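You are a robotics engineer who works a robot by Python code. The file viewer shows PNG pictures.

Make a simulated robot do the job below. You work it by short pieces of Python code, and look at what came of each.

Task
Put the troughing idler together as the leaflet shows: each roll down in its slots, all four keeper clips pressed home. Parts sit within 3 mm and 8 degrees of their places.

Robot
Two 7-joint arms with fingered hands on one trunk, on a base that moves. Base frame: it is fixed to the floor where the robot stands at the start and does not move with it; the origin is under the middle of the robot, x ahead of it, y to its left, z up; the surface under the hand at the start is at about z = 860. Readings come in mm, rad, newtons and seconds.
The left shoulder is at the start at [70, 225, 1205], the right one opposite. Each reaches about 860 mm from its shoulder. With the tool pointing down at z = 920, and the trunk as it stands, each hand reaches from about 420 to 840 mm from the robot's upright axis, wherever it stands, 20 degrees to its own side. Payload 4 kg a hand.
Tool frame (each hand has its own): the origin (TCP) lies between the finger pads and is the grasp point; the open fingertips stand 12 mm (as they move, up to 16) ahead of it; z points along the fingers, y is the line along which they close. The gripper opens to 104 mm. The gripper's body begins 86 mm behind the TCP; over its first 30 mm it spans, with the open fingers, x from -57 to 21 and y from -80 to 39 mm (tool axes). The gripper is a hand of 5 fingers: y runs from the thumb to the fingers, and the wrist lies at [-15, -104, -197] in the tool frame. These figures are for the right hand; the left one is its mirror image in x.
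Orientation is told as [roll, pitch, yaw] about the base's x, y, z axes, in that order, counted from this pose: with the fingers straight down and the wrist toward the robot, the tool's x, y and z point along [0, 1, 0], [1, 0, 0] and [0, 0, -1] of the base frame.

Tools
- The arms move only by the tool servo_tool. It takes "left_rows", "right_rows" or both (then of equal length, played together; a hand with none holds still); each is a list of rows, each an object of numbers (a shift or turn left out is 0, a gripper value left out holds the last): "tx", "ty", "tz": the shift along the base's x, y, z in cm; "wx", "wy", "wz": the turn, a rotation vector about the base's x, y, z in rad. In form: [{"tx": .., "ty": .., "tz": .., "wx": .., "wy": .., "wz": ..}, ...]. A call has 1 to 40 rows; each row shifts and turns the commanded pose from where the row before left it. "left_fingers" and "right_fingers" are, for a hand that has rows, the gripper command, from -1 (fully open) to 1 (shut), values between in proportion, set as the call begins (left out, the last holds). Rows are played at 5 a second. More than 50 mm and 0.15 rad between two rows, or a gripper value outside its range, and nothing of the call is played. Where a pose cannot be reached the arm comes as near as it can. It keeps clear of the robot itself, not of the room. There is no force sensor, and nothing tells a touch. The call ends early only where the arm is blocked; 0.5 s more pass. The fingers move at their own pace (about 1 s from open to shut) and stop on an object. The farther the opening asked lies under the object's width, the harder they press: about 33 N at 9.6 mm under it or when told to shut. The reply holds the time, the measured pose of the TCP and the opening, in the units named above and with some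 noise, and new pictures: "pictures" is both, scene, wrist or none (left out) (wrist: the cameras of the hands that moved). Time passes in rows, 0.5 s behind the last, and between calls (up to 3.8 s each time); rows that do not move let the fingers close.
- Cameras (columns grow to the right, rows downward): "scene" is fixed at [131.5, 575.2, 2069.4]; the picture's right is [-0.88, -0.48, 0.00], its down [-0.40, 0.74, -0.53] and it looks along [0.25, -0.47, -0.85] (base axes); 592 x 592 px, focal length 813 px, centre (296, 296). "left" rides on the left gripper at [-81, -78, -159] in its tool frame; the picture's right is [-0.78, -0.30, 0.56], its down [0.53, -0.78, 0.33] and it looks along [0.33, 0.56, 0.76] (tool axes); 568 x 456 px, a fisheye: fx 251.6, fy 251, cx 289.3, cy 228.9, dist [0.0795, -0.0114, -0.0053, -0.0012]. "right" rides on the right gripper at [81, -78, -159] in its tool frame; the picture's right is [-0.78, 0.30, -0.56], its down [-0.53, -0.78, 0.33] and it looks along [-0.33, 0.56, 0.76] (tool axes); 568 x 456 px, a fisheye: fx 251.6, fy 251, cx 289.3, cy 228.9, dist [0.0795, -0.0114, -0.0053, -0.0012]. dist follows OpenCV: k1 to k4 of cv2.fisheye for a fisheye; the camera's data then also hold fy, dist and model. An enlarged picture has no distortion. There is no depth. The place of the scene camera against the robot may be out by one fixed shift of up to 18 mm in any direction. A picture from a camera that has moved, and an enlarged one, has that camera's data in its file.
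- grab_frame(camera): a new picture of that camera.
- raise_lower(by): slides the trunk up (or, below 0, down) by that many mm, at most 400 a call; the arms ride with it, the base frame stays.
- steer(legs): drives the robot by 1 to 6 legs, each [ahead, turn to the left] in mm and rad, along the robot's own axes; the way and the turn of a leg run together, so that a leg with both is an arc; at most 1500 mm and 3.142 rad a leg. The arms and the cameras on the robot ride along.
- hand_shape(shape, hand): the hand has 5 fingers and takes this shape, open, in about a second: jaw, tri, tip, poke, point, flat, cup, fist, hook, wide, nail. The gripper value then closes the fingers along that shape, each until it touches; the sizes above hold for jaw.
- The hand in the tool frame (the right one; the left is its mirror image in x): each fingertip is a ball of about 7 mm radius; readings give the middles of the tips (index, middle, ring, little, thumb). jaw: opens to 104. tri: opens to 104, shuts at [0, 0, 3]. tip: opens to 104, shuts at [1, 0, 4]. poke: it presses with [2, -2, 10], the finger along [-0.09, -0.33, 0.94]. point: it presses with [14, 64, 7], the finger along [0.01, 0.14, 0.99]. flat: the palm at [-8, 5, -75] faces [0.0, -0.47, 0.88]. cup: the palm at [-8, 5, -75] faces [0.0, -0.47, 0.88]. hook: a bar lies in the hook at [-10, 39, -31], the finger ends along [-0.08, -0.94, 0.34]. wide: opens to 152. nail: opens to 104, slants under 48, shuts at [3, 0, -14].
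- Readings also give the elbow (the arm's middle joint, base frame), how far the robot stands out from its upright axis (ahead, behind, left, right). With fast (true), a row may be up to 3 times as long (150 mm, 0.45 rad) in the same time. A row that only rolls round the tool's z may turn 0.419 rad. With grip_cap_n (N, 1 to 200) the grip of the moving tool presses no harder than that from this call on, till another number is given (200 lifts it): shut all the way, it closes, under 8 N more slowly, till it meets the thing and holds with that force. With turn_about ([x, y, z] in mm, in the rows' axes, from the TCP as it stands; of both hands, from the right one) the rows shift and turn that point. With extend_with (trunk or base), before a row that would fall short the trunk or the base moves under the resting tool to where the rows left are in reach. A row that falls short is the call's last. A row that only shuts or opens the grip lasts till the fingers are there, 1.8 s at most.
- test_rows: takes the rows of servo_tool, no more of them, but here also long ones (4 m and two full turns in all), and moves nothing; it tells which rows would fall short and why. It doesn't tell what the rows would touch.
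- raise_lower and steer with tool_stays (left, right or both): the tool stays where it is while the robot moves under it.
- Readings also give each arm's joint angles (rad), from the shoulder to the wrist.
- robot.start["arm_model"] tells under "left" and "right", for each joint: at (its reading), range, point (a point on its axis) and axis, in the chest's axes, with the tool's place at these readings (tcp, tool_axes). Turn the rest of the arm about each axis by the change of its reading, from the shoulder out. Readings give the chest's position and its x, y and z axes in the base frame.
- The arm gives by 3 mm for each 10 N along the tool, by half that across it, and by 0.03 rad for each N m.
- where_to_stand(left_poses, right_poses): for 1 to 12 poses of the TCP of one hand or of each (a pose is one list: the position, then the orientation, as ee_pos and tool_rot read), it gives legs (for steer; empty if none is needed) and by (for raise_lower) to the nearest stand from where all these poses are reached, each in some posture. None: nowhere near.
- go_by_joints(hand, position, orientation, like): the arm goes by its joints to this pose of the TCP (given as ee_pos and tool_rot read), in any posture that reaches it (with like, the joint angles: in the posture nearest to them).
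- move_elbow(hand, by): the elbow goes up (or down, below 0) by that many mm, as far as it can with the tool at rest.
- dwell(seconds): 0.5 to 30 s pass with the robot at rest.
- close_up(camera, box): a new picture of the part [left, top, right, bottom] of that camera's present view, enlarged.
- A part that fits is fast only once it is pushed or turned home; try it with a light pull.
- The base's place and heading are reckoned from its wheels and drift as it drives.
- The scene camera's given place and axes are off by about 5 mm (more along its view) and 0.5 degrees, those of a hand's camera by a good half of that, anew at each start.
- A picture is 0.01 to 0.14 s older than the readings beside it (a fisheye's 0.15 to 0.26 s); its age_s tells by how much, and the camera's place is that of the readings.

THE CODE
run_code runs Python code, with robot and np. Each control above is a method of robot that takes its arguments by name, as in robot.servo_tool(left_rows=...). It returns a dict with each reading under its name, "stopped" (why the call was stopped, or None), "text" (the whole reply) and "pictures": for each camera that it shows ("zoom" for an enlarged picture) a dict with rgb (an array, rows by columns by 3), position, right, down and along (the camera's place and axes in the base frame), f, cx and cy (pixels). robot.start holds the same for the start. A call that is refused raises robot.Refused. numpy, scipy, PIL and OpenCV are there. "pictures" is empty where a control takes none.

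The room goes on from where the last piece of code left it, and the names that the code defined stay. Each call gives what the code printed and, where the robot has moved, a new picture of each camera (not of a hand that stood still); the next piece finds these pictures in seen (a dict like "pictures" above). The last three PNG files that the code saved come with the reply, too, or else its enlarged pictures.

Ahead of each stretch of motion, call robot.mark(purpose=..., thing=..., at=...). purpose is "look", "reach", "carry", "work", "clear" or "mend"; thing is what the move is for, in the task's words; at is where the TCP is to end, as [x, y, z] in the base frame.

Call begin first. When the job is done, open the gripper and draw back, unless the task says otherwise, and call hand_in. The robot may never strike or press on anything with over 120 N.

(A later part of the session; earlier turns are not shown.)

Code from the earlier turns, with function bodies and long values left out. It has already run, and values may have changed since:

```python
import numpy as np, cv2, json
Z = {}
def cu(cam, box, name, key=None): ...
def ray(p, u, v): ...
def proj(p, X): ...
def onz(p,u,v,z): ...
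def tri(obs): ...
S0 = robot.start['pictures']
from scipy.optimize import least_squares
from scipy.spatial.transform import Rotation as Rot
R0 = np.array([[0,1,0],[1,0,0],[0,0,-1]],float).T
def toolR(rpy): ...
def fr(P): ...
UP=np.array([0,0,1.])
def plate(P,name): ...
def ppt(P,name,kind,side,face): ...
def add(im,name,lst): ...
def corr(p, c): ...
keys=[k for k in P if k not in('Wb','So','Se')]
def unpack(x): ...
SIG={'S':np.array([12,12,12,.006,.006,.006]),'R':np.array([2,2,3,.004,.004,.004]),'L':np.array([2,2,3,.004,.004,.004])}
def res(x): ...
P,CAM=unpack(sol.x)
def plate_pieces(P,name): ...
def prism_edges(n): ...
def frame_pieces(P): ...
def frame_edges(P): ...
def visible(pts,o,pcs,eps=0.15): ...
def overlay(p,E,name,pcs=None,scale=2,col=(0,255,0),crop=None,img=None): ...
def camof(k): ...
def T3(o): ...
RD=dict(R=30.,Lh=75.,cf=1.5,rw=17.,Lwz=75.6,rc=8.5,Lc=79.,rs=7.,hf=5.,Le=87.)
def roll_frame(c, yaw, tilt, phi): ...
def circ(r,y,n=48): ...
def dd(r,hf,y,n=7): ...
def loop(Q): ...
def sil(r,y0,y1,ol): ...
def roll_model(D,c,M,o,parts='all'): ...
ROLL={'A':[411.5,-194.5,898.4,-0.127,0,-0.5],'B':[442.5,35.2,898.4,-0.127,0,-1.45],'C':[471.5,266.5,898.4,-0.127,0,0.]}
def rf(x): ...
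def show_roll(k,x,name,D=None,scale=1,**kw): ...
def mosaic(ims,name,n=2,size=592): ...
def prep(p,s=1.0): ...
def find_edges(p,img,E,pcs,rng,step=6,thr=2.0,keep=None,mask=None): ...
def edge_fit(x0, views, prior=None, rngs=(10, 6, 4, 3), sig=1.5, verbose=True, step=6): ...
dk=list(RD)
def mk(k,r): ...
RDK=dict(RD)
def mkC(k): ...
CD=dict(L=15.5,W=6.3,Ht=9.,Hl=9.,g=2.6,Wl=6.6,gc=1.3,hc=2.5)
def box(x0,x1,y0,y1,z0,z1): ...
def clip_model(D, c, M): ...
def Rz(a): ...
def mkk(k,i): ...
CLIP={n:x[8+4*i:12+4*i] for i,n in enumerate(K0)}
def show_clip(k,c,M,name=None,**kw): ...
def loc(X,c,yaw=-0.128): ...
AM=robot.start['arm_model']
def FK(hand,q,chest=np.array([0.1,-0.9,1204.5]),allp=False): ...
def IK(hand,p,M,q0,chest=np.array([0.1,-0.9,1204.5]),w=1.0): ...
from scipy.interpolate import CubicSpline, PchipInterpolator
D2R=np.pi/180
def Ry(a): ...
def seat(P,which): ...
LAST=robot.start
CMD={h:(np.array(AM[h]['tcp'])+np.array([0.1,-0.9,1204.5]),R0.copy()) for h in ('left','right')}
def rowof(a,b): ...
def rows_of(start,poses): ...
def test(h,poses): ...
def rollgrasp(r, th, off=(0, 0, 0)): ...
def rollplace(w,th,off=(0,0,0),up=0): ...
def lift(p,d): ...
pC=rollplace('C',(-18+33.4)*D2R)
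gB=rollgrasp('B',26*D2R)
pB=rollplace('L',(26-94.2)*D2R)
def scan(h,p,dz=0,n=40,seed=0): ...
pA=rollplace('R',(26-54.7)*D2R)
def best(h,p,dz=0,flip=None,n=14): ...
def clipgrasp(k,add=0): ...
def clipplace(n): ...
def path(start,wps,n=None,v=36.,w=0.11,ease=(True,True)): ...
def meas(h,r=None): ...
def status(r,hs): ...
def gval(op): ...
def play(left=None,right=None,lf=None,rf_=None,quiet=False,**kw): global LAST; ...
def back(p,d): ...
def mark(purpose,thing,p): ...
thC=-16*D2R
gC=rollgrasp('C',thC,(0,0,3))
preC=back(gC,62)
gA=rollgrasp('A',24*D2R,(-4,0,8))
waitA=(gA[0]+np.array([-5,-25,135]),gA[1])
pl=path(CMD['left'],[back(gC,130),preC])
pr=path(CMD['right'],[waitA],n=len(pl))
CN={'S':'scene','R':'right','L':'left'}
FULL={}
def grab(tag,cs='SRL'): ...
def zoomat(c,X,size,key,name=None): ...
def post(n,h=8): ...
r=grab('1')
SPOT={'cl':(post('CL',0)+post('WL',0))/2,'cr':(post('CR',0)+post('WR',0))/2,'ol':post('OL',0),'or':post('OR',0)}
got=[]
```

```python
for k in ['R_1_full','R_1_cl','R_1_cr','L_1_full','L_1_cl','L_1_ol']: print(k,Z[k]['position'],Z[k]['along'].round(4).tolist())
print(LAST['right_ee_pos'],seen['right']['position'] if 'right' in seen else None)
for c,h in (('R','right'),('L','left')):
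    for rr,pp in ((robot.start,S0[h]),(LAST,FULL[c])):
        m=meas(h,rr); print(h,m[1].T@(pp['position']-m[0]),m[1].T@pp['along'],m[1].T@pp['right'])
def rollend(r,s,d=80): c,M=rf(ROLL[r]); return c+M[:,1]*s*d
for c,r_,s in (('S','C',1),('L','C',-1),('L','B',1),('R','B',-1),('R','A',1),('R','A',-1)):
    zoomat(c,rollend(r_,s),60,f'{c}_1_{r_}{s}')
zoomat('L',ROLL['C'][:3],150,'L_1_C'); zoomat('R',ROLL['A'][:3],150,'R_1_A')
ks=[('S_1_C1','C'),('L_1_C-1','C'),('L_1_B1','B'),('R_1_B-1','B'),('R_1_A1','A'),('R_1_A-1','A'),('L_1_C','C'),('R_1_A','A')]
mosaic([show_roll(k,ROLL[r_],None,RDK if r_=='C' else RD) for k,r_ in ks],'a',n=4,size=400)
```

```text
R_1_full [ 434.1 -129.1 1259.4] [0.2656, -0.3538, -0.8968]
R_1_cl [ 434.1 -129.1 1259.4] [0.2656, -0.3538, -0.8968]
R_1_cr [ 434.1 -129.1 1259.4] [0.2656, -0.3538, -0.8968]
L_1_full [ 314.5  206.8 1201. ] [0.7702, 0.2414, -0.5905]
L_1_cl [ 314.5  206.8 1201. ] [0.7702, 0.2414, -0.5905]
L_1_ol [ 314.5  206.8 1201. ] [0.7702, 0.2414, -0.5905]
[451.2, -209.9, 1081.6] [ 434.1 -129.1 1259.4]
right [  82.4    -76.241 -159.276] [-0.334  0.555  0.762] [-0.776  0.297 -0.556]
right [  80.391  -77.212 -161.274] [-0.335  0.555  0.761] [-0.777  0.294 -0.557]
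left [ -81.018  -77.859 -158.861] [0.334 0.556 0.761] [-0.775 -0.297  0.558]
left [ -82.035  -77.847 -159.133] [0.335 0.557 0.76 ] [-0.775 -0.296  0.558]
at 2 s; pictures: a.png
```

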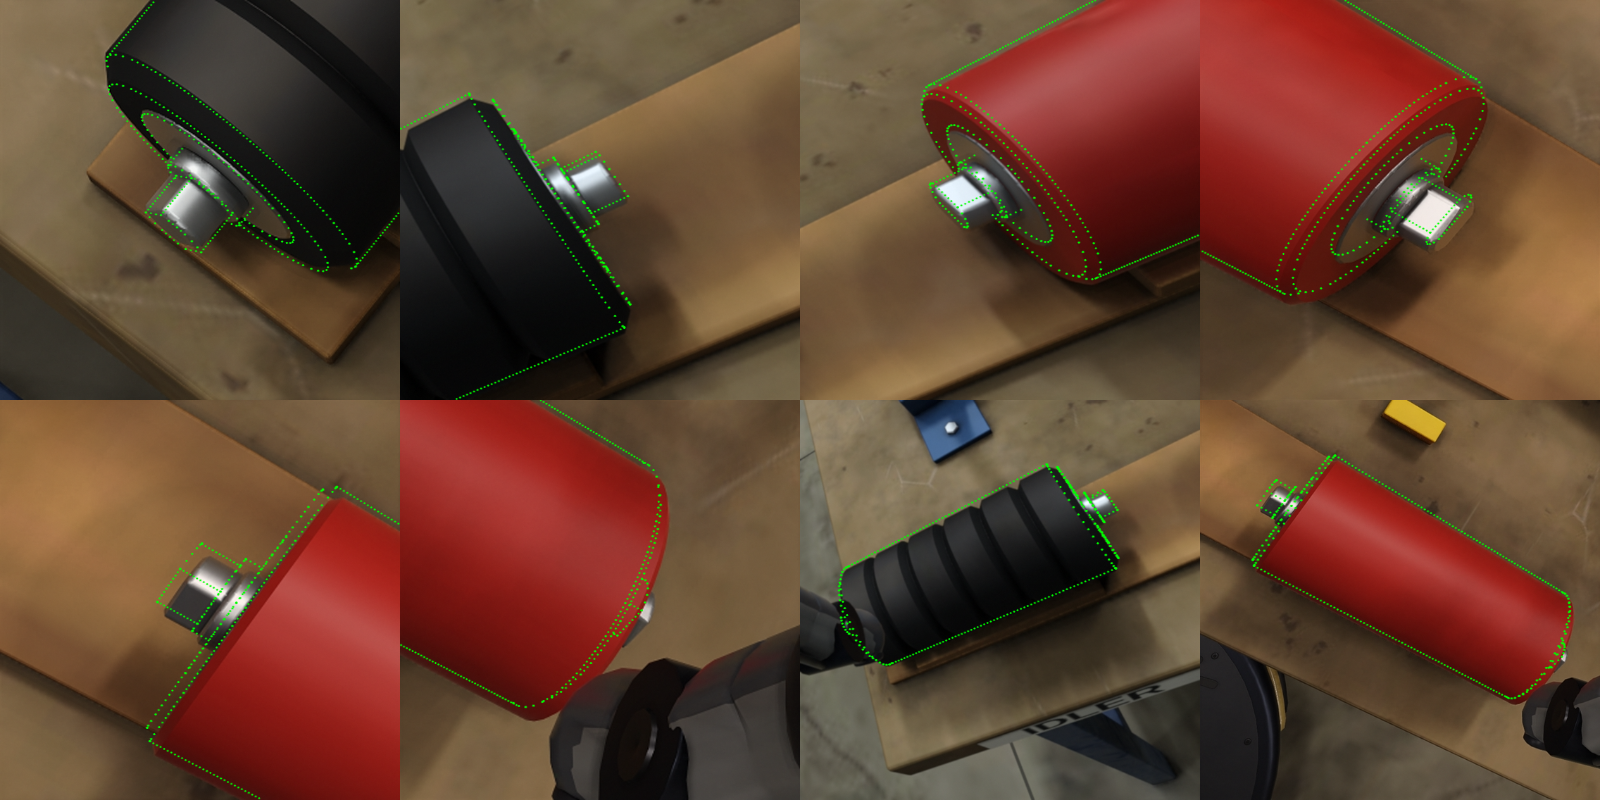

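```python
import time
# generic joint fit: state is a dict of named vectors; each view depends on a few of them
def frame_of(st): 
    Q=dict(P); Q.update(zip(keys,st['frame'])); return Q
def cam_of(st,k):
    c=k[0]; tag=k.split('_')[1] if k.count('_')>1 else '0'
    v=st['cam'+c]+(st.get('n'+c+tag,0) if c!='S' else 0)
    return corr(Z[k],v)
def cam_deps(k):
    c=k[0]; tag=k.split('_')[1] if k.count('_')>1 else '0'
    return ['cam'+c]+(['n'+c+tag] if c!='S' else [])
_fc={}
def frame_cached(vec):
    t=tuple(vec)
    if t not in _fc:
        if len(_fc)>200: _fc.clear()
        Q=dict(P); Q.update(zip(keys,vec)); _fc[t]=(frame_edges(Q),frame_pieces(Q))
    return _fc[t]
def obj_model(st,obj,o):
    if obj=='frame': return frame_cached(st['frame'])
    if obj[0]=='k':
        v=st[obj]; M=Rz(v[3]) if len(v)==4 else Rot.from_rotvec(v[3:]).as_matrix()
        return clip_model(CD,v[:3],M)
    D=dict(zip(dk,st['RD']))
    if obj[0]=='C': D['cf']=3.9
    return roll_model(D,*rf(st[obj]),o)[:2]
def obj_deps(obj): return [obj]+(['RD'] if obj[0] in 'ABC' else [])
def joint(st,free,views,priors,rngs=(8,5,3),occ=(),wmax=120,verbose=True,extra=None,masks={}):
    st={k:np.array(v,float) for k,v in st.items()}
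    off={}; n=0
    for k in free: off[k]=n; n+=len(st[k])
    for rng in rngs:
        ms=[]
        for k,obj in views:
            p=cam_of(st,k); E,pcs=obj_model(st,obj,p['position']); pcs=list(pcs)
            for o2 in occ:
                if o2!=obj: pcs+=list(obj_model(st,o2,p['position'])[1])
            mk_=masks.get((k,obj),masks.get(k))
            ms.append(find_edges(p,prep(Z[k]),E,pcs,rng,mask=mk_))
        def rv(st,i):
            k,obj=views[i]; p=cam_of(st,k); E=obj_model(st,obj,p['position'])[0]; idx,ts,nn,tgt=ms[i]
            return ((proj(p,E[idx,0]+(E[idx,1]-E[idx,0])*ts[:,None])-tgt)*nn).sum(1)
        for it in range(4):
            H=np.zeros((n,n)); g=np.zeros(n); info={}
            for i,(k,obj) in enumerate(views):
                if ms[i] is None or len(ms[i][0])<5: info[k+':'+obj]=None; continue
                r=rv(st,i); cols=[];J=[]
                for d in cam_deps(k)+obj_deps(obj):
                    if d not in off: continue
                    for j in range(len(st[d])):
                        s2=dict(st); v=st[d].copy(); v[j]+=1e-4; s2[d]=v
                        J.append((rv(s2,i)-r)/1e-4); cols.append(off[d]+j)
                sg=max(1.0,rng/4); w=1/(1+(r/sg)**2)/1.0**2*min(1,wmax/len(r))*0.25
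                info[k+':'+obj]=(len(r),round(float(np.median(np.abs(r))),2))
                if not cols: continue
                J=np.array(J).T
                H[np.ix_(cols,cols)]+=J.T@(J*w[:,None]); g[cols]+=J.T@(w*r)
            for d,(mu,sig) in priors.items():
                if d in off:
                    c=np.arange(len(st[d]))+off[d]; H[c,c]+=1/np.asarray(sig)**2; g[c]+=(st[d]-mu)/np.asarray(sig)**2
            dx=-np.linalg.solve(H+1e-9*np.eye(n),g)
            for d in free: st[d]=st[d]+dx[off[d]:off[d]+len(st[d])]
    C=np.sqrt(np.diag(np.linalg.inv(H+1e-9*np.eye(n))))
    if verbose: print(info)
    return st,{d:C[off[d]:off[d]+len(st[d])] for d in free}
ST={'frame':[P[k] for k in keys],'RD':[RD[k] for k in dk],**{'cam'+c:CAM[c] for c in 'SRL'},**{r_:ROLL[r_] for r_ in 'ABC'},**{k:CLIP[k] for k in CLIP}}
NS=np.array([.4,.4,.4,.0007,.0007,.0007])
for t in '01':
    for c in 'RL': ST['n'+c+t]=np.zeros(6)
for k in ('k1','k2'): zoomat('S',CLIP[k][:3],45,'S_1_'+k)
VIEWS=[(k,'frame') for k in ('S_1_cl','S_1_cr','S_1_ol','R_1_cl','R_1_cr','L_1_cl','L_1_ol','R_cl','R_cr','L_cl','L_cr','L_left','R_left')]
VIEWS+=[('S_sA','A'),('R_sA','A'),('S_A','A'),('R_AB','A'),('S_sB','B'),('R_sB','B'),('S_B','B'),('R_AB','B'),('L_sB','B'),('S_sC','C'),('L_sC','C'),('L_C','C'),('L_sC2','C')]+ks
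VIEWS+=[(k,k[-2:]) for k in ('R_k1','L_k1','R_k2','L_k2','S_k3','R_k3','S_k4','R_k4','S_1_k1','S_1_k2')]
PRI={'cam'+c:(np.zeros(6),SIG[c]) for c in 'SRL'}
PRI.update({k:(np.zeros(6),NS) for k in ST if k[0]=='n'})
PRI.update({r_:(np.array(ROLL[r_]),np.array([9,9,9,.05,.0005,.3])) for r_ in 'ABC'})
PRI['frame']=(np.array(ST['frame']),np.array([.3 if k=='Zb' else 5 for k in keys]))
t0=time.time()
s1,_=joint(ST,['nR1','nL1'],[v for v in VIEWS if v[0][:4] in('R_1_','L_1_')],{k:(np.zeros(6),NS*5) for k in ('nR1','nL1')},rngs=(20,12,6),verbose=False)
print(s1['nR1'],s1['nL1'])
s2,sd=joint(s1,list(ST),VIEWS,PRI,rngs=(6,4,3))
print(time.time()-t0)
np.set_printoptions(precision=4)
for k in s2: print(k,s2[k],'+-',sd[k] if k[0] in 'cA' else '')
print(keys); np.set_printoptions(precision=3)
```

```text
[-2.081 -2.634  2.111 -0.001 -0.001 -0.001] [-1.474 -0.724 -0.158  0.002  0.003 -0.001]
{'S_1_cl:frame': (486, 0.25), 'S_1_cr:frame': (416, 0.34), 'S_1_ol:frame': (227, 0.24), 'R_1_cl:frame': (303, 0.33), 'R_1_cr:frame': (359, 0.34), 'L_1_cl:frame': (394, 0.3), 'L_1_ol:frame': (202, 0.24), 'R_cl:frame': (252, 0.37), 'R_cr:frame': (280, 0.42), 'L_cl:frame': (291, 0.31), 'L_cr:frame': (328, 0.47), 'L_left:frame': (102, 0.19), 'R_left:frame': (50, 0.19), 'S_sA:A': (545, 0.41), 'R_sA:A': (438, 0.2), 'S_A:A': (331, 0.18), 'R_AB:A': (203, 0.44), 'S_sB:B': (521, 0.33), 'R_sB:B': (473, 0.26), 'S_B:B': (407, 0.21), 'R_AB:B': (251, 0.35), 'L_sB:B': (427, 0.32), 'S_sC:C': (228, 0.45), 'L_sC:C': (362, 0.55), 'L_C:C': (279, 0.54), 'L_sC2:C': (190, 0.33), 'S_1_C1:C': (351, 0.36), 'L_1_C-1:C': (321, 0.6), 'L_1_B1:B': (359, 0.29), 'R_1_B-1:B': (391, 0.26), 'R_1_A1:A': (287, 0.29), 'R_1_A-1:A': (190, 0.34), 'L_1_C:C': (285, 0.53), 'R_1_A:A': (300, 0.52), 'R_k1:k1': (188, 0.54), 'L_k1:k1': (154, 0.44),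 'R_k2:k2': (204, 0.44), 'L_k2:k2': (189, 0.67), 'S_k3:k3': (342, 0.49), 'R_k3:k3': (210, 0.8), 'S_k4:k4': (298, 0.5), 'R_k4:k4': (153, 0.43), 'S_1_k1:k1': (366, 0.8), 'S_1_k2:k2': (351, 0.63)}
9.615490198135376
frame [607.0269 -70.4212  -0.1237  82.4276 939.9862   4.8578  25.2165  35.6054  41.3583  11.7053   2.9512   4.8401 894.5664 108.7471 948.1691   0.3482 164.8285
  33.697 ] +- 
RD [31.4204 74.3405  1.9628 18.8635 74.3523  8.9027 78.6531  7.3182  5.4399 87.3891] +- 
camS [-5.0109  4.4461  5.9386  0.0016 -0.0128 -0.0054] +- [1.6291 1.3598 1.5975 0.0006 0.0011 0.0015]
camR [ 0.4685 -2.5206  2.1359  0.0007 -0.003   0.0002] +- [1.2197 1.1409 1.1647 0.0012 0.0009 0.0015]
camL [-2.7233 -3.0886  0.5622 -0.0025 -0.0004 -0.0033] +- [1.2291 1.0923 1.1932 0.0013 0.001  0.0014]
A [ 416.3434 -196.5804  900.0312   -0.1241   -0.0001    0.9533] +- [1.1413 1.3374 1.1249 0.0018 0.0004 0.013 ]
B [445.1836  34.6977 899.7455  -0.1243  -0.0002  -1.5008] +- 
C [474.0024 266.0135 899.6703  -0.1235   0.0002  -0.6342] +- 
k1 [782.5358  36.094  872.1458  -0.7038] +- 
k2 [726.8257  33.8046 872.1522  -1.5372] +- 
k3 [ 495.7442 -153.8037  872.022    -1.6469] +- 
k4 [ 544.9479 -443.9347  872.7339   -0.9659] +- 
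nR0 [ 0.7793  0.6103 -0.5411 -0.0009  0.0003  0.    ] +- 
nL0 [ 0.0374  0.2884  0.2321 -0.0007 -0.0004 -0.0001] +- 
nR1 [-0.7606 -0.7111  0.5791  0.0009 -0.0004 -0.    ] +- 
nL1 [-0.1464 -0.4119 -0.2222  0.0006  0.0004 -0.    ] +- 
['fx', 'fy', 'yaw', 'Sc', 'Zs', 'T', 'Hs', 'Wt', 'Wp', 'Ws', 'cw', 'ch', 'Zb', 'Sw', 'Zw', 'a', 'Lw', 'Ho']
at 2 s; pictures: 086_zoom.png, 087_zoom.png
```

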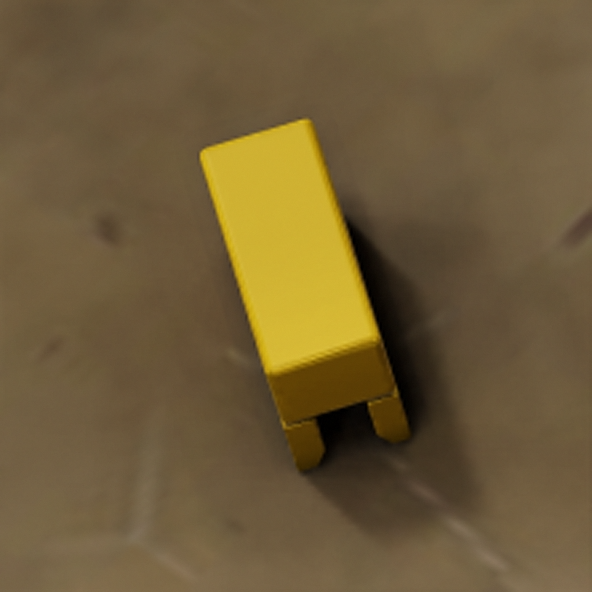

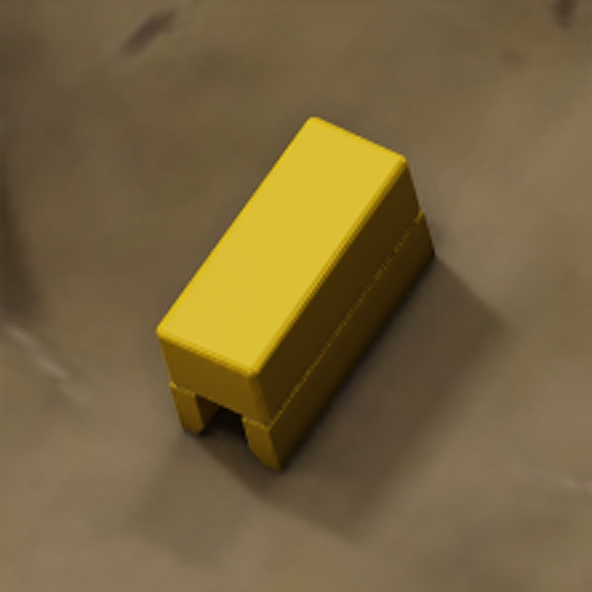

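```python
NS=np.array([.8,.8,.8,.001,.001,.001]); PRI.update({k:(np.zeros(6),NS) for k in ST if k[0]=='n'})
ST,sd=joint(s2,list(ST),VIEWS,PRI,rngs=(3,),verbose=False)
def adopt(st):
    global P
    P=frame_of(st); RD.update(zip(dk,st['RD'])); RDK.update(RD); RDK['cf']=3.9
    for c in 'SRL': CAM[c]=st['cam'+c]
    for r_ in 'ABC': ROLL[r_]=list(st[r_])
    for k in CLIP: CLIP[k]=st[k]
adopt(ST); print(ST['frame'][:5],ROLL['C'],CAM)
m=meas('left'); CMD['left']=(m[0]+np.array([.6,-.3,.5]),m[1]); CMD['right']=pr[7]
def go(left=None,right=None,**kw):
    a={}; n=max(len(left or []),len(right or []))
    for h,ps in (('left',left),('right',right)):
        if ps: a[h+'_rows']=rows_of(CMD[h],list(ps)+[ps[-1]]*(n-len(ps)))
    t=robot.test_rows(**a)['text']
    if 'short' in t or not t.startswith('every row'):
        print('NOT PLAYED:',t); return None
    return play(left,right,**kw)
thC=-17*D2R
gC=rollgrasp('C',thC,(0,0,1))
pl=path(CMD['left'],[(gC[0]+np.array([-15,2,75]),gC[1]),back(gC,30)])
mark('reach','black centre roll',back(gC,30))
r=go(pl)
```

```text
[604.952 -70.944  -0.125  82.384 939.536] [np.float64(472.51945666139744), np.float64(265.533854960947), np.float64(899.2408478059015), np.float64(-0.1250212710559635), np.float64(0.0002102297689739311), np.float64(-0.6346495541912136)] {'S': array([-3.918,  5.127,  6.584,  0.002, -0.012, -0.004]), 'R': array([-0.297, -0.476,  1.868,  0.   , -0.003,  0.001]), 'L': array([-1.614, -1.852, -0.164, -0.002,  0.   , -0.002])}
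left pos [463.  266.1 927.6] err [-0.527 -0.564 -1.286] rot err [ 0.003  0.003 -0.003] open 85.0 
   q [0.553, 1.363, -0.963, 2.379, 0.284, -0.922, 1.22] elbow [122.3, 544.2, 1136.7] 
   tips [[-6.2, 49.6, 4.4], [10.8, 49.8, 3.5], [26.7, 49.6, -0.2], [43.3, 50.9, -15.9], [0.3, -51.5, 3.6]]
t 4.0 stopped None chest [-1.1, -0.3, 1201.4]
at 4 s; pictures: scene, left
```

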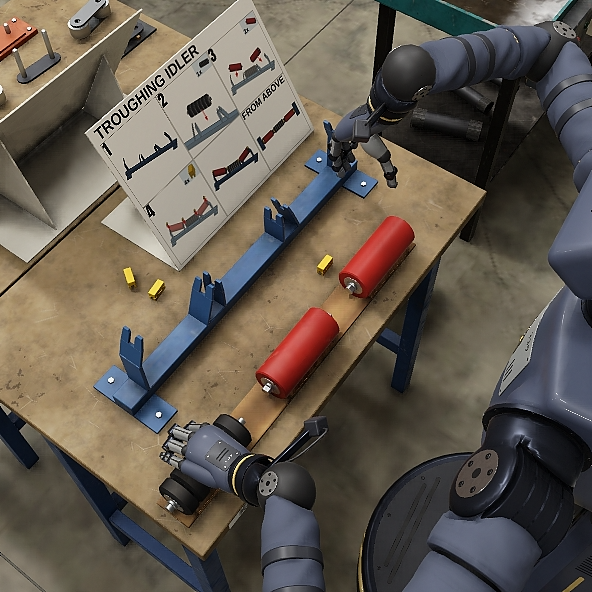

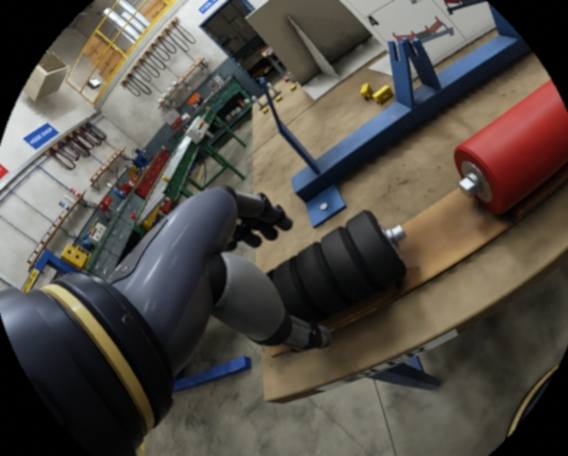

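```python
grab('2','SL'); ST['nL2']=np.zeros(6); PRI['nL2']=(np.zeros(6),NS)
zoomat('L',rollend('C',-1),50,'L_2_C-1'); zoomat('L',rollend('B',1),50,'L_2_B1'); zoomat('L',SPOT['cl'],85,'L_2_cl'); zoomat('L',SPOT['ol'],85,'L_2_ol'); zoomat('S',rollend('C',1),50,'S_2_C1')
nv=[('L_2_C-1','C'),('L_2_B1','B'),('L_2_cl','frame'),('L_2_ol','frame')]
s1,_=joint(ST,['nL2'],nv,{'nL2':(np.zeros(6),NS*5)},rngs=(20,12,6),verbose=False); print(s1['nL2'])
VIEWS+=nv+[('S_2_C1','C')]
ST,sd=joint(s1,list(s1),VIEWS,PRI,rngs=(4,3),verbose=False); adopt(ST)
print(ST['frame'][:5],ST['C'],sd['C'],CAM,[ST['nL'+t] for t in '012'])
def show(st,k,objs,scale=1,occ=()):
    p=cam_of(st,k); im=None
    ms=[obj_model(st,o,p['position']) for o in objs]; pcs=sum([list(m[1]) for m in ms],[])+sum([list(obj_model(st,o,p['position'])[1]) for o in occ],[])
    for o,m in zip(objs,ms):
        try: im=overlay(p,m[0],None,pcs,scale=scale,img=im,col=(0,255,0) if o!='frame' else (255,255,0))
        except Exception as e: print(k,o,e)
    return im
mosaic([show(ST,k,[o]) for k,o in nv[:3]+[('S_2_C1','C')]],'a')
```

```text
[-3.339 -2.214 -1.08  -0.     0.003  0.   ]
[605.893 -71.081  -0.125  82.471 938.449] [473.198 265.669 898.042  -0.125   0.     -0.641] [1.37  1.375 1.351 0.002 0.    0.008] {'S': array([-4.132,  5.196,  6.397,  0.001, -0.013, -0.004]), 'R': array([-0.168, -0.844,  2.874,  0.   , -0.003,  0.001]), 'L': array([-2.347, -2.525,  0.379, -0.002,  0.001, -0.002])} [array([ 0.868,  0.673,  0.866, -0.001, -0.001, -0.   ]), array([ 0.489,  0.066, -0.031,  0.   ,  0.   , -0.   ]), array([-1.732, -1.143, -0.808,  0.001,  0.001,  0.   ])]
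at 4 s; pictures: a.png
```

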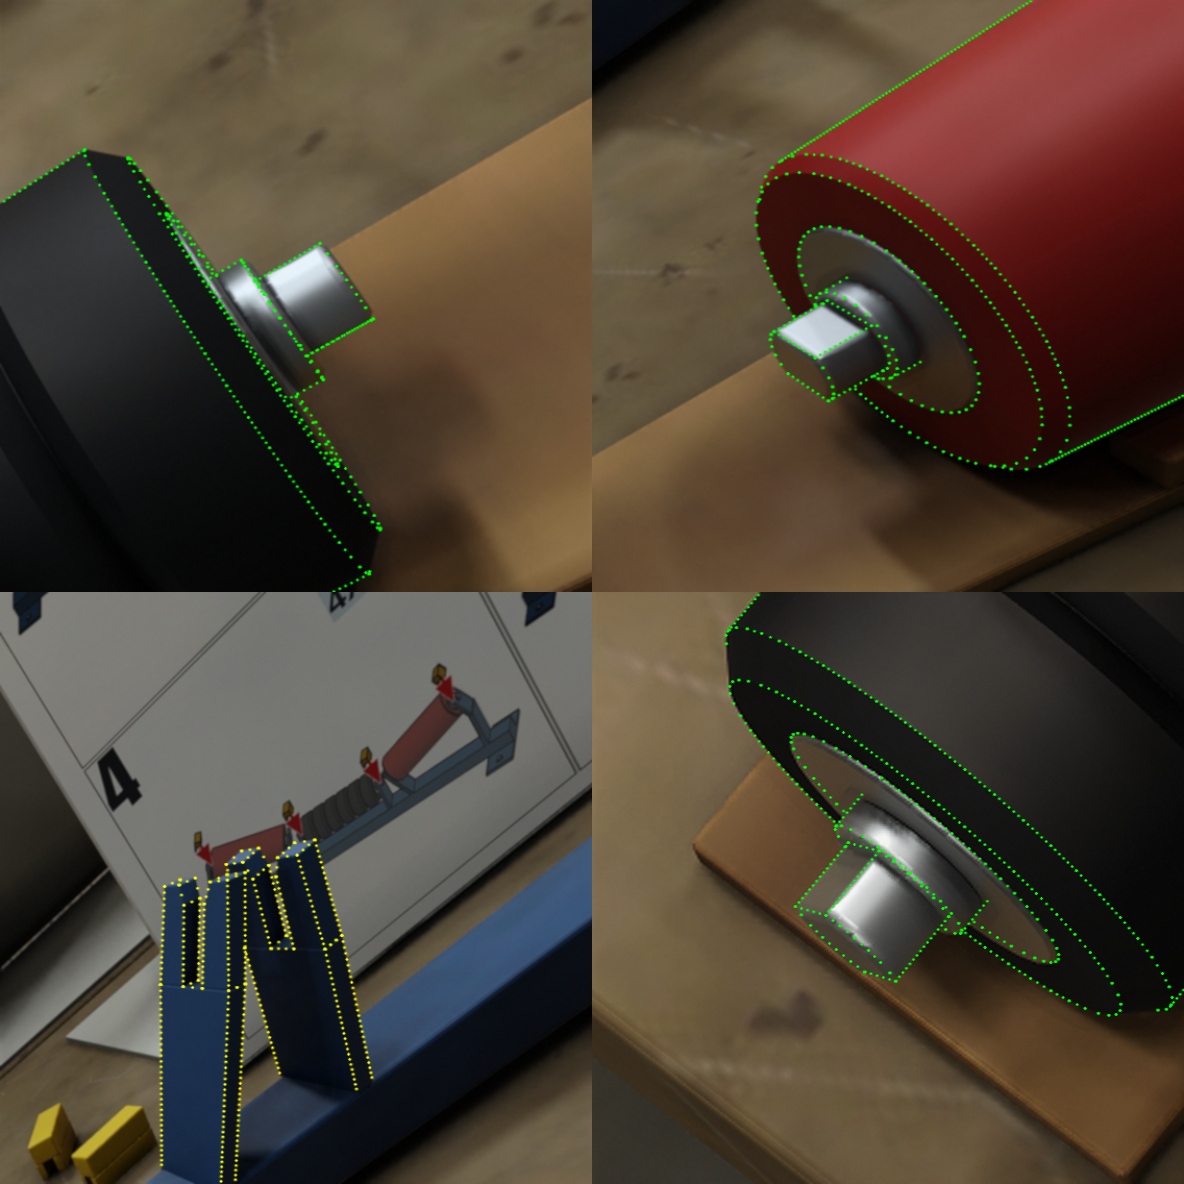

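```python
gC=rollgrasp('C',thC,(0,0,0.5))
mark('reach','black centre roll',gC)
r=go(path(CMD['left'],[gC],v=20),quiet=True)
r=play([gC],lf=1.0)
def camlog(c,tag):
    h=CN[c]; p=FULL[c]; m=CMD[h]; m2=meas(h)
    print(c,tag,'cam in cmd',m[1].T@(p['position']-m[0]),'in meas',m2[1].T@(p['position']-m2[0]),m[1].T@p['along'],m[1].T@p['right'])
grab('3','SL'); camlog('L','3')
```

```text
left pos [474.4 264.9 898.7] err [ 1.348 -0.787  0.18 ] rot err [ 0.004  0.001 -0.004] open 57.4 
   q [0.513, 1.304, -0.984, 2.304, 0.208, -0.888, 1.227] elbow [132.2, 540.5, 1116.3] 
   tips [[-6.1, 32.4, 4.6], [10.6, 33.3, 4.5], [27.0, 34.3, 0.0], [42.1, 31.1, -13.0], [0.3, -40.2, 3.4]]
t 7.0 stopped None chest [-1.1, -0.3, 1201.4]
L 3 cam in cmd [ -81.726  -77.703 -159.152] in meas [ -81.146  -78.971 -159.46 ] [0.333 0.556 0.761] [-0.772 -0.302  0.558]
at 7 s; pictures: scene, left
```

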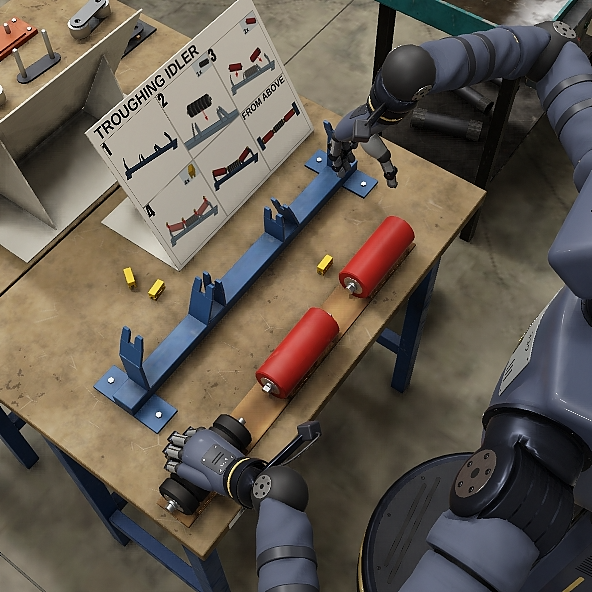

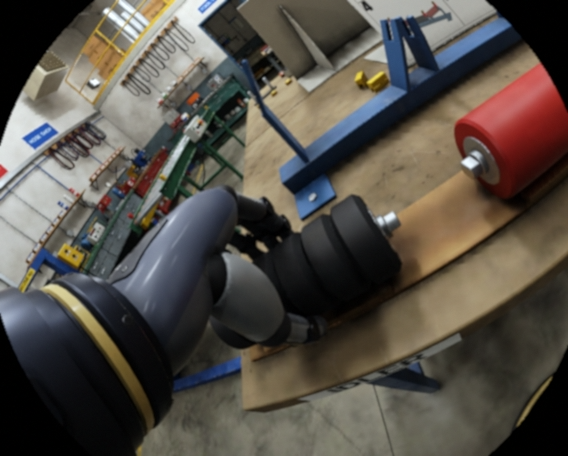

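```python
def newtag(tag,cs='LR'):
    for c in cs: ST['n'+c+tag]=np.zeros(6); PRI['n'+c+tag]=(np.zeros(6),NS)
NS=np.array([1.1,1.1,1.1,.001,.001,.001]); PRI.update({k:(np.zeros(6),NS) for k in ST if k[0]=='n'})
def endof(v,s,d=80): c,M=rf(v); return c+M[:,1]*s*d
newtag('3','L')
zoomat('L',rollend('C',-1),60,'L_3_C-1'); zoomat('L',ROLL['C'][:3],150,'L_3_C'); zoomat('L',rollend('B',1),50,'L_3_B1'); zoomat('L',SPOT['cl'],85,'L_3_cl'); zoomat('L',SPOT['ol'],85,'L_3_ol'); zoomat('S',rollend('C',1),60,'S_3_C1'); zoomat('S',rollend('C',-1),60,'S_3_C-1')
nv=[('L_3_B1','B'),('L_3_cl','frame'),('L_3_ol','frame')]
ST,_=joint(ST,['nL3'],nv,{'nL3':(np.zeros(6),NS*2)},rngs=(20,12,6,3)); print(ST['nL3']); VIEWS+=nv
ST['C3']=ST['C'].copy()
hv=[('L_3_C-1','C3'),('S_3_C1','C3'),('S_3_C-1','C3')]
ST,sd=joint(ST,['C3'],hv,{'C3':(ST['C'],np.array([5,5,5,.05,.05,.2]))},rngs=(40,25,12,6,4))
print(ST['C3'],ST['C3']-ST['C'],sd)
mosaic([show(ST,k,[o]) for k,o in hv+[('L_3_C','C3')]],'a')
```

```text
{'L_3_B1:B': (416, 0.31), 'L_3_cl:frame': (425, 0.25), 'L_3_ol:frame': (205, 0.36)}
[-0.79  -0.913 -0.496  0.    -0.001 -0.002]
{'L_3_C-1:C3': (301, 0.73), 'S_3_C1:C3': (371, 0.3), 'S_3_C-1:C3': (207, 0.37)}
[472.998 265.691 897.954  -0.125   0.001  -0.654] [-0.199  0.022 -0.088 -0.     0.001 -0.013] {'C3': array([0.052, 0.041, 0.123, 0.001, 0.001, 0.013])}
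at 7 s; pictures: a.png
```

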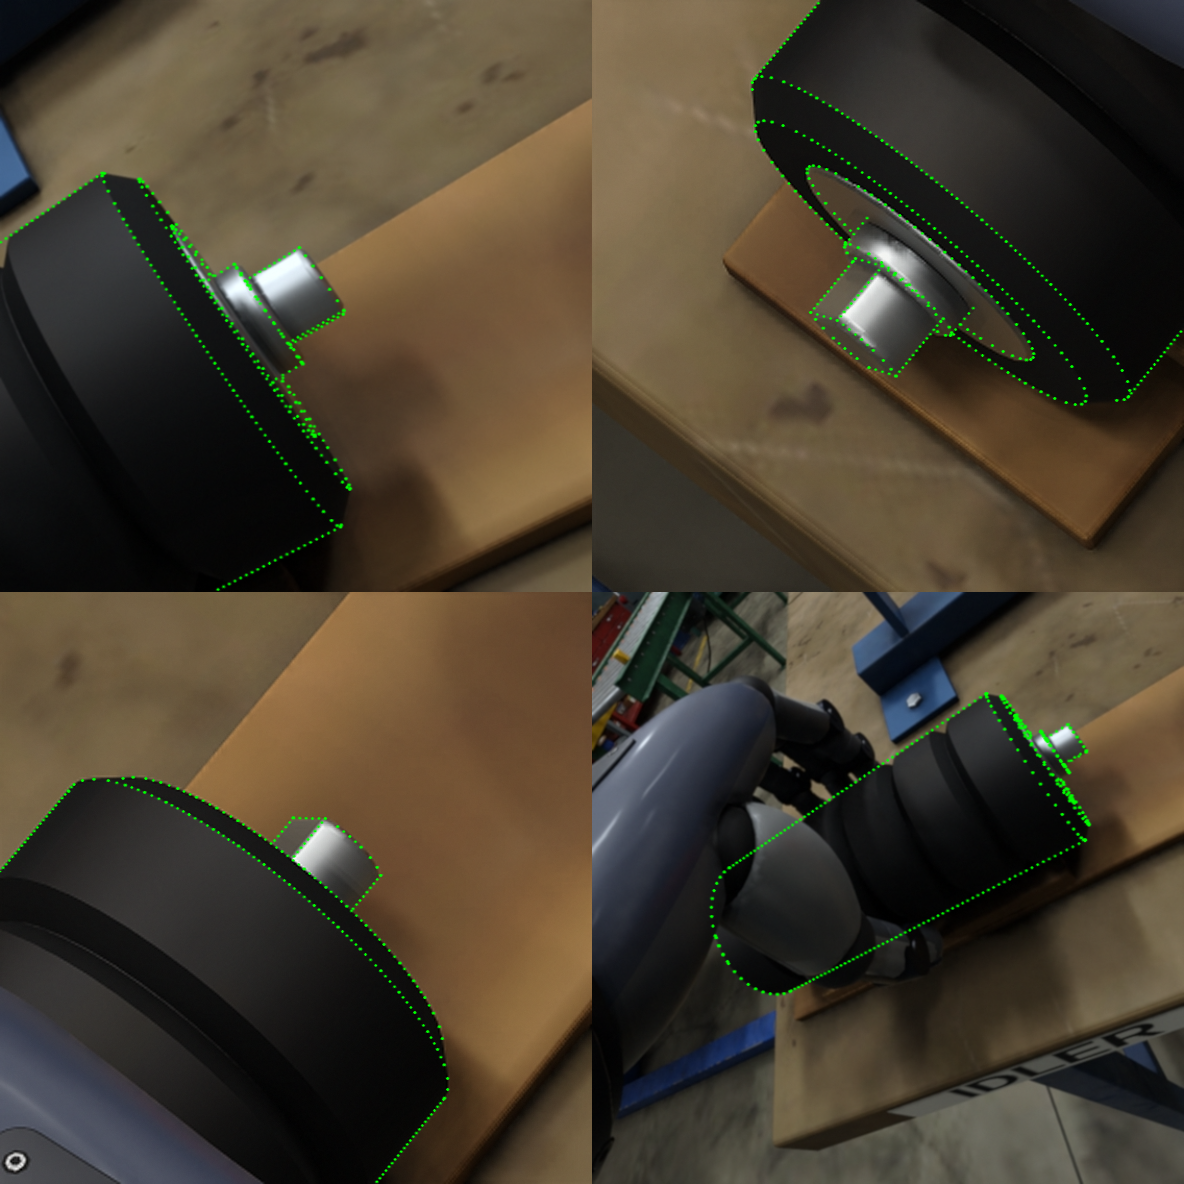

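```python
def inhand(h,c,M): 
    p,R=CMD[h]; return R.T@(c-p),R.T@M
def handfor(rel,c,M):
    R=M@rel[1].T; return (c-R@rel[0],R)
relC=inhand('left',*rf(ST['C3'])); relC=(relC[0]+np.array([0,-2,0]),relC[1]); print(relC)
c,M=seat(P,'C')
hov=handfor(relC,c+UP*55,M)
def slerp(Ra,Rb,t): return Rot.from_rotvec(t*Rot.from_matrix(Rb@Ra.T).as_rotvec()).as_matrix()@Ra
R1,R2=gC[1],hov[1]
wps=[(gC[0]+[1,0,28],R1),(np.array([490,235,985.]),slerp(R1,R2,.15)),(np.array([520,80,1025.]),slerp(R1,R2,.6)),(hov[0]+[-22,14,24],R2),hov]
pl=path(CMD['left'],wps,v=32); print(len(pl))
mark('carry','black centre roll',hov)
r=go(pl)
```

```text
(array([-0.003, -2.218,  0.526]), array([[-0.001,  1.   , -0.001],
       [ 0.937,  0.   , -0.35 ],
       [-0.35 , -0.001, -0.937]]))
17
left pos [ 607.2  -72.1 1003.1] err [-0.938 -0.741  2.614] rot err [-0.     0.001 -0.004] open 45.4 
   q [1.447, -0.042, -1.265, 0.995, 1.077, -1.567, 0.843] elbow [398.2, 195.0, 1171.4] 
   tips [[-5.8, 31.4, 3.8], [11.4, 32.2, 4.0], [27.7, 31.8, -0.5], [43.0, 29.0, -12.0], [0.6, -39.0, 3.3]]
t 11.6 stopped None chest [1.8, -0.0, 1207.2]
at 12 s; pictures: scene, left
```

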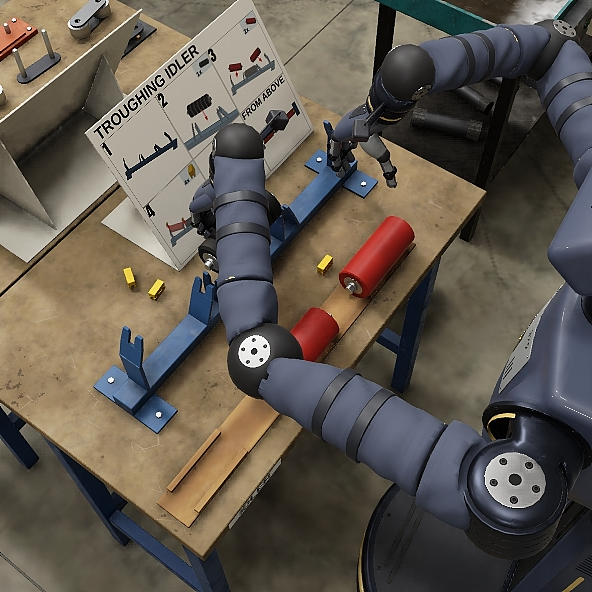

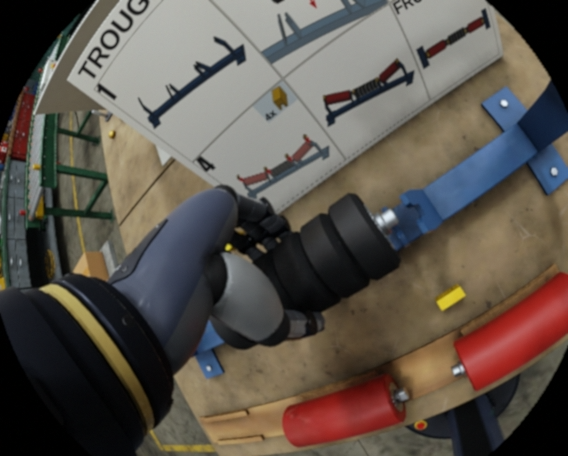

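```python
def to6(c,M):
    a=M[:,1]; yaw=np.arctan2(-a[0],a[1]); tilt=np.arcsin(a[2]); M0=roll_frame(c,yaw,tilt,0)[1]; Q=M0.T@M
    return np.array([*c,yaw,tilt,np.arctan2(Q[0,2],Q[2,2])])
def held(h,rel,pose=None):
    p,R=pose or CMD[h]; return p+R@rel[0],R@rel[1]
grab('4'); newtag('4'); camlog('L','4'); camlog('R','4')
ST['C4']=to6(*held('left',relC,meas('left')))
zoomat('L',endof(ST['C4'],-1)-UP*10,60,'L_4_a'); zoomat('S',endof(ST['C4'],1)-UP*20,75,'S_4_a'); zoomat('R',endof(ST['C4'],-1)-UP*20,75,'R_4_a'); zoomat('R',endof(ST['C4'],1)-UP*20,90,'R_4_b')
zoomat('L',rollend('B',-1),50,'L_4_B'); zoomat('R',rollend('B',-1),50,'R_4_B'); zoomat('R',rollend('A',1),50,'R_4_A'); zoomat('L',SPOT['cr'],70,'L_4_cr')
mosaic([show(ST,k,['C4','frame']) for k in ('L_4_a','S_4_a','R_4_a','R_4_b')],'a')
```

```text
L 4 cam in cmd [ -80.155  -78.494 -162.156] in meas [ -79.414  -76.667 -160.006] [0.33  0.556 0.763] [-0.776 -0.299  0.554]
R 4 cam in cmd [  80.753  -76.515 -159.765] in meas [  81.564  -78.811 -158.654] [-0.332  0.552  0.765] [-0.778  0.299 -0.553]
at 12 s; pictures: a.png
```

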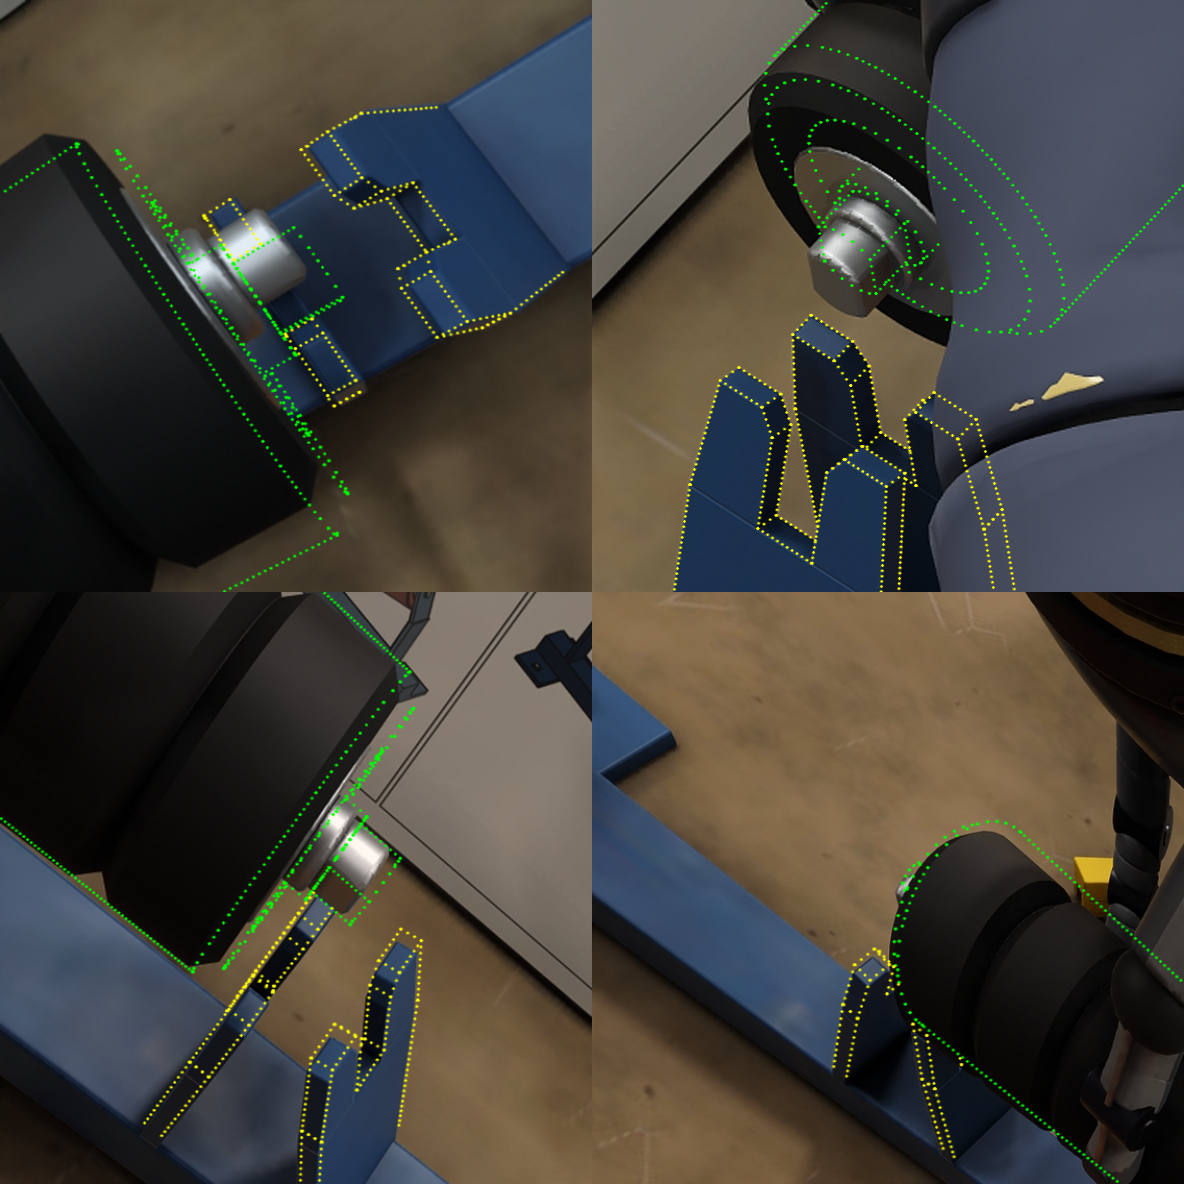

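```python
def bluemask(k,d=9):
    im=Z[k]['rgb'].astype(int); m=((im[...,2]>im[...,0]*1.45)&(im[...,2]>im[...,0]+14)&(im[...,1]>im[...,0]*1.15)).astype(np.uint8)
    m=cv2.morphologyEx(m,cv2.MORPH_OPEN,np.ones((3,3),np.uint8))
    return cv2.dilate(m,np.ones((2*d+1,2*d+1),np.uint8))>0
nv=[('L_4_B','B'),('R_4_B','B'),('R_4_A','A'),('L_4_cr','frame'),('R_4_a','frame'),('L_4_a','frame')]
ST,_=joint(ST,['nL4','nR4'],nv,{k:(np.zeros(6),NS*2) for k in ('nL4','nR4')},rngs=(16,10,6,3),occ=['C4']); print(ST['nL4'],ST['nR4'])
def init_pts(obj,pts,sig=(8,8,8,.08,.08,.2)):
    # pts: (key, local point, u, v)
    x0=ST[obj].copy()
    def r(x):
        c,M=rf(x) if obj[0]!='k' else (x[:3],Rot.from_rotvec(x[3:]).as_matrix())
        return np.concatenate([(proj(cam_of(ST,k),c+M@np.array(X,float))-[u,v])/4 for k,X,u,v in pts]+[(x-x0)/np.array(sig)])
    ST[obj]=least_squares(r,x0).x
init_pts('C4',[('S_4_a',(0,87.4,0),246,283),('L_4_a',(0,-87.4,0),288,240),('R_4_a',(0,-87.4,0),352,274)])
hv=[(k,'C4') for k in ('L_4_a','S_4_a','R_4_a','R_4_b')]
m=np.ones((592,592),bool); m[:,335:]=False
ST,sd=joint(ST,['C4'],hv,{'C4':(ST['C4'],np.array([5,5,5,.05,.05,.2]))},rngs=(20,12,6,4),occ=['frame'],masks={'S_4_a':m})
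def report(obj,w):
    c,M=rf(ST[obj]); c0,M0=seat(P,w)
    print('centre (w,s,u)',M0.T@(c-c0),'rot',Rot.from_matrix(M0.T@M).as_rotvec()/D2R,'deg; left end',M0.T@(c+M[:,1]*82.4-c0),'right end',M0.T@(c-M[:,1]*82.4-c0))
report('C4','C'); print(sd)
mosaic([show(ST,k,['C4','frame']) for k in ('L_4_a','S_4_a','R_4_a','R_4_b')],'a')
```

```text
{'L_4_B:B': (426, 0.3), 'R_4_B:B': (433, 0.32), 'R_4_A:A': (280, 0.31), 'L_4_cr:frame': (249, 0.59), 'R_4_a:frame': (297, 0.3), 'L_4_a:frame': (245, 0.59)}
[-0.1   -0.483  1.262 -0.002 -0.001  0.003] [ 0.878 -2.043 -0.199  0.001  0.    -0.001]
{'L_4_a:C4': (296, 0.85), 'S_4_a:C4': (235, 1.16), 'R_4_a:C4': (296, 0.5), 'R_4_b:C4': (125, 1.16)}
centre (w,s,u) [ 2.199  1.952 53.423] rot [-0.06   1.424  1.444] deg; left end [ 0.122 84.326 53.363] right end [  4.277 -80.422  53.483]
{'C4': array([0.05 , 0.033, 0.098, 0.001, 0.001, 0.014])}
at 12 s; pictures: a.png
```

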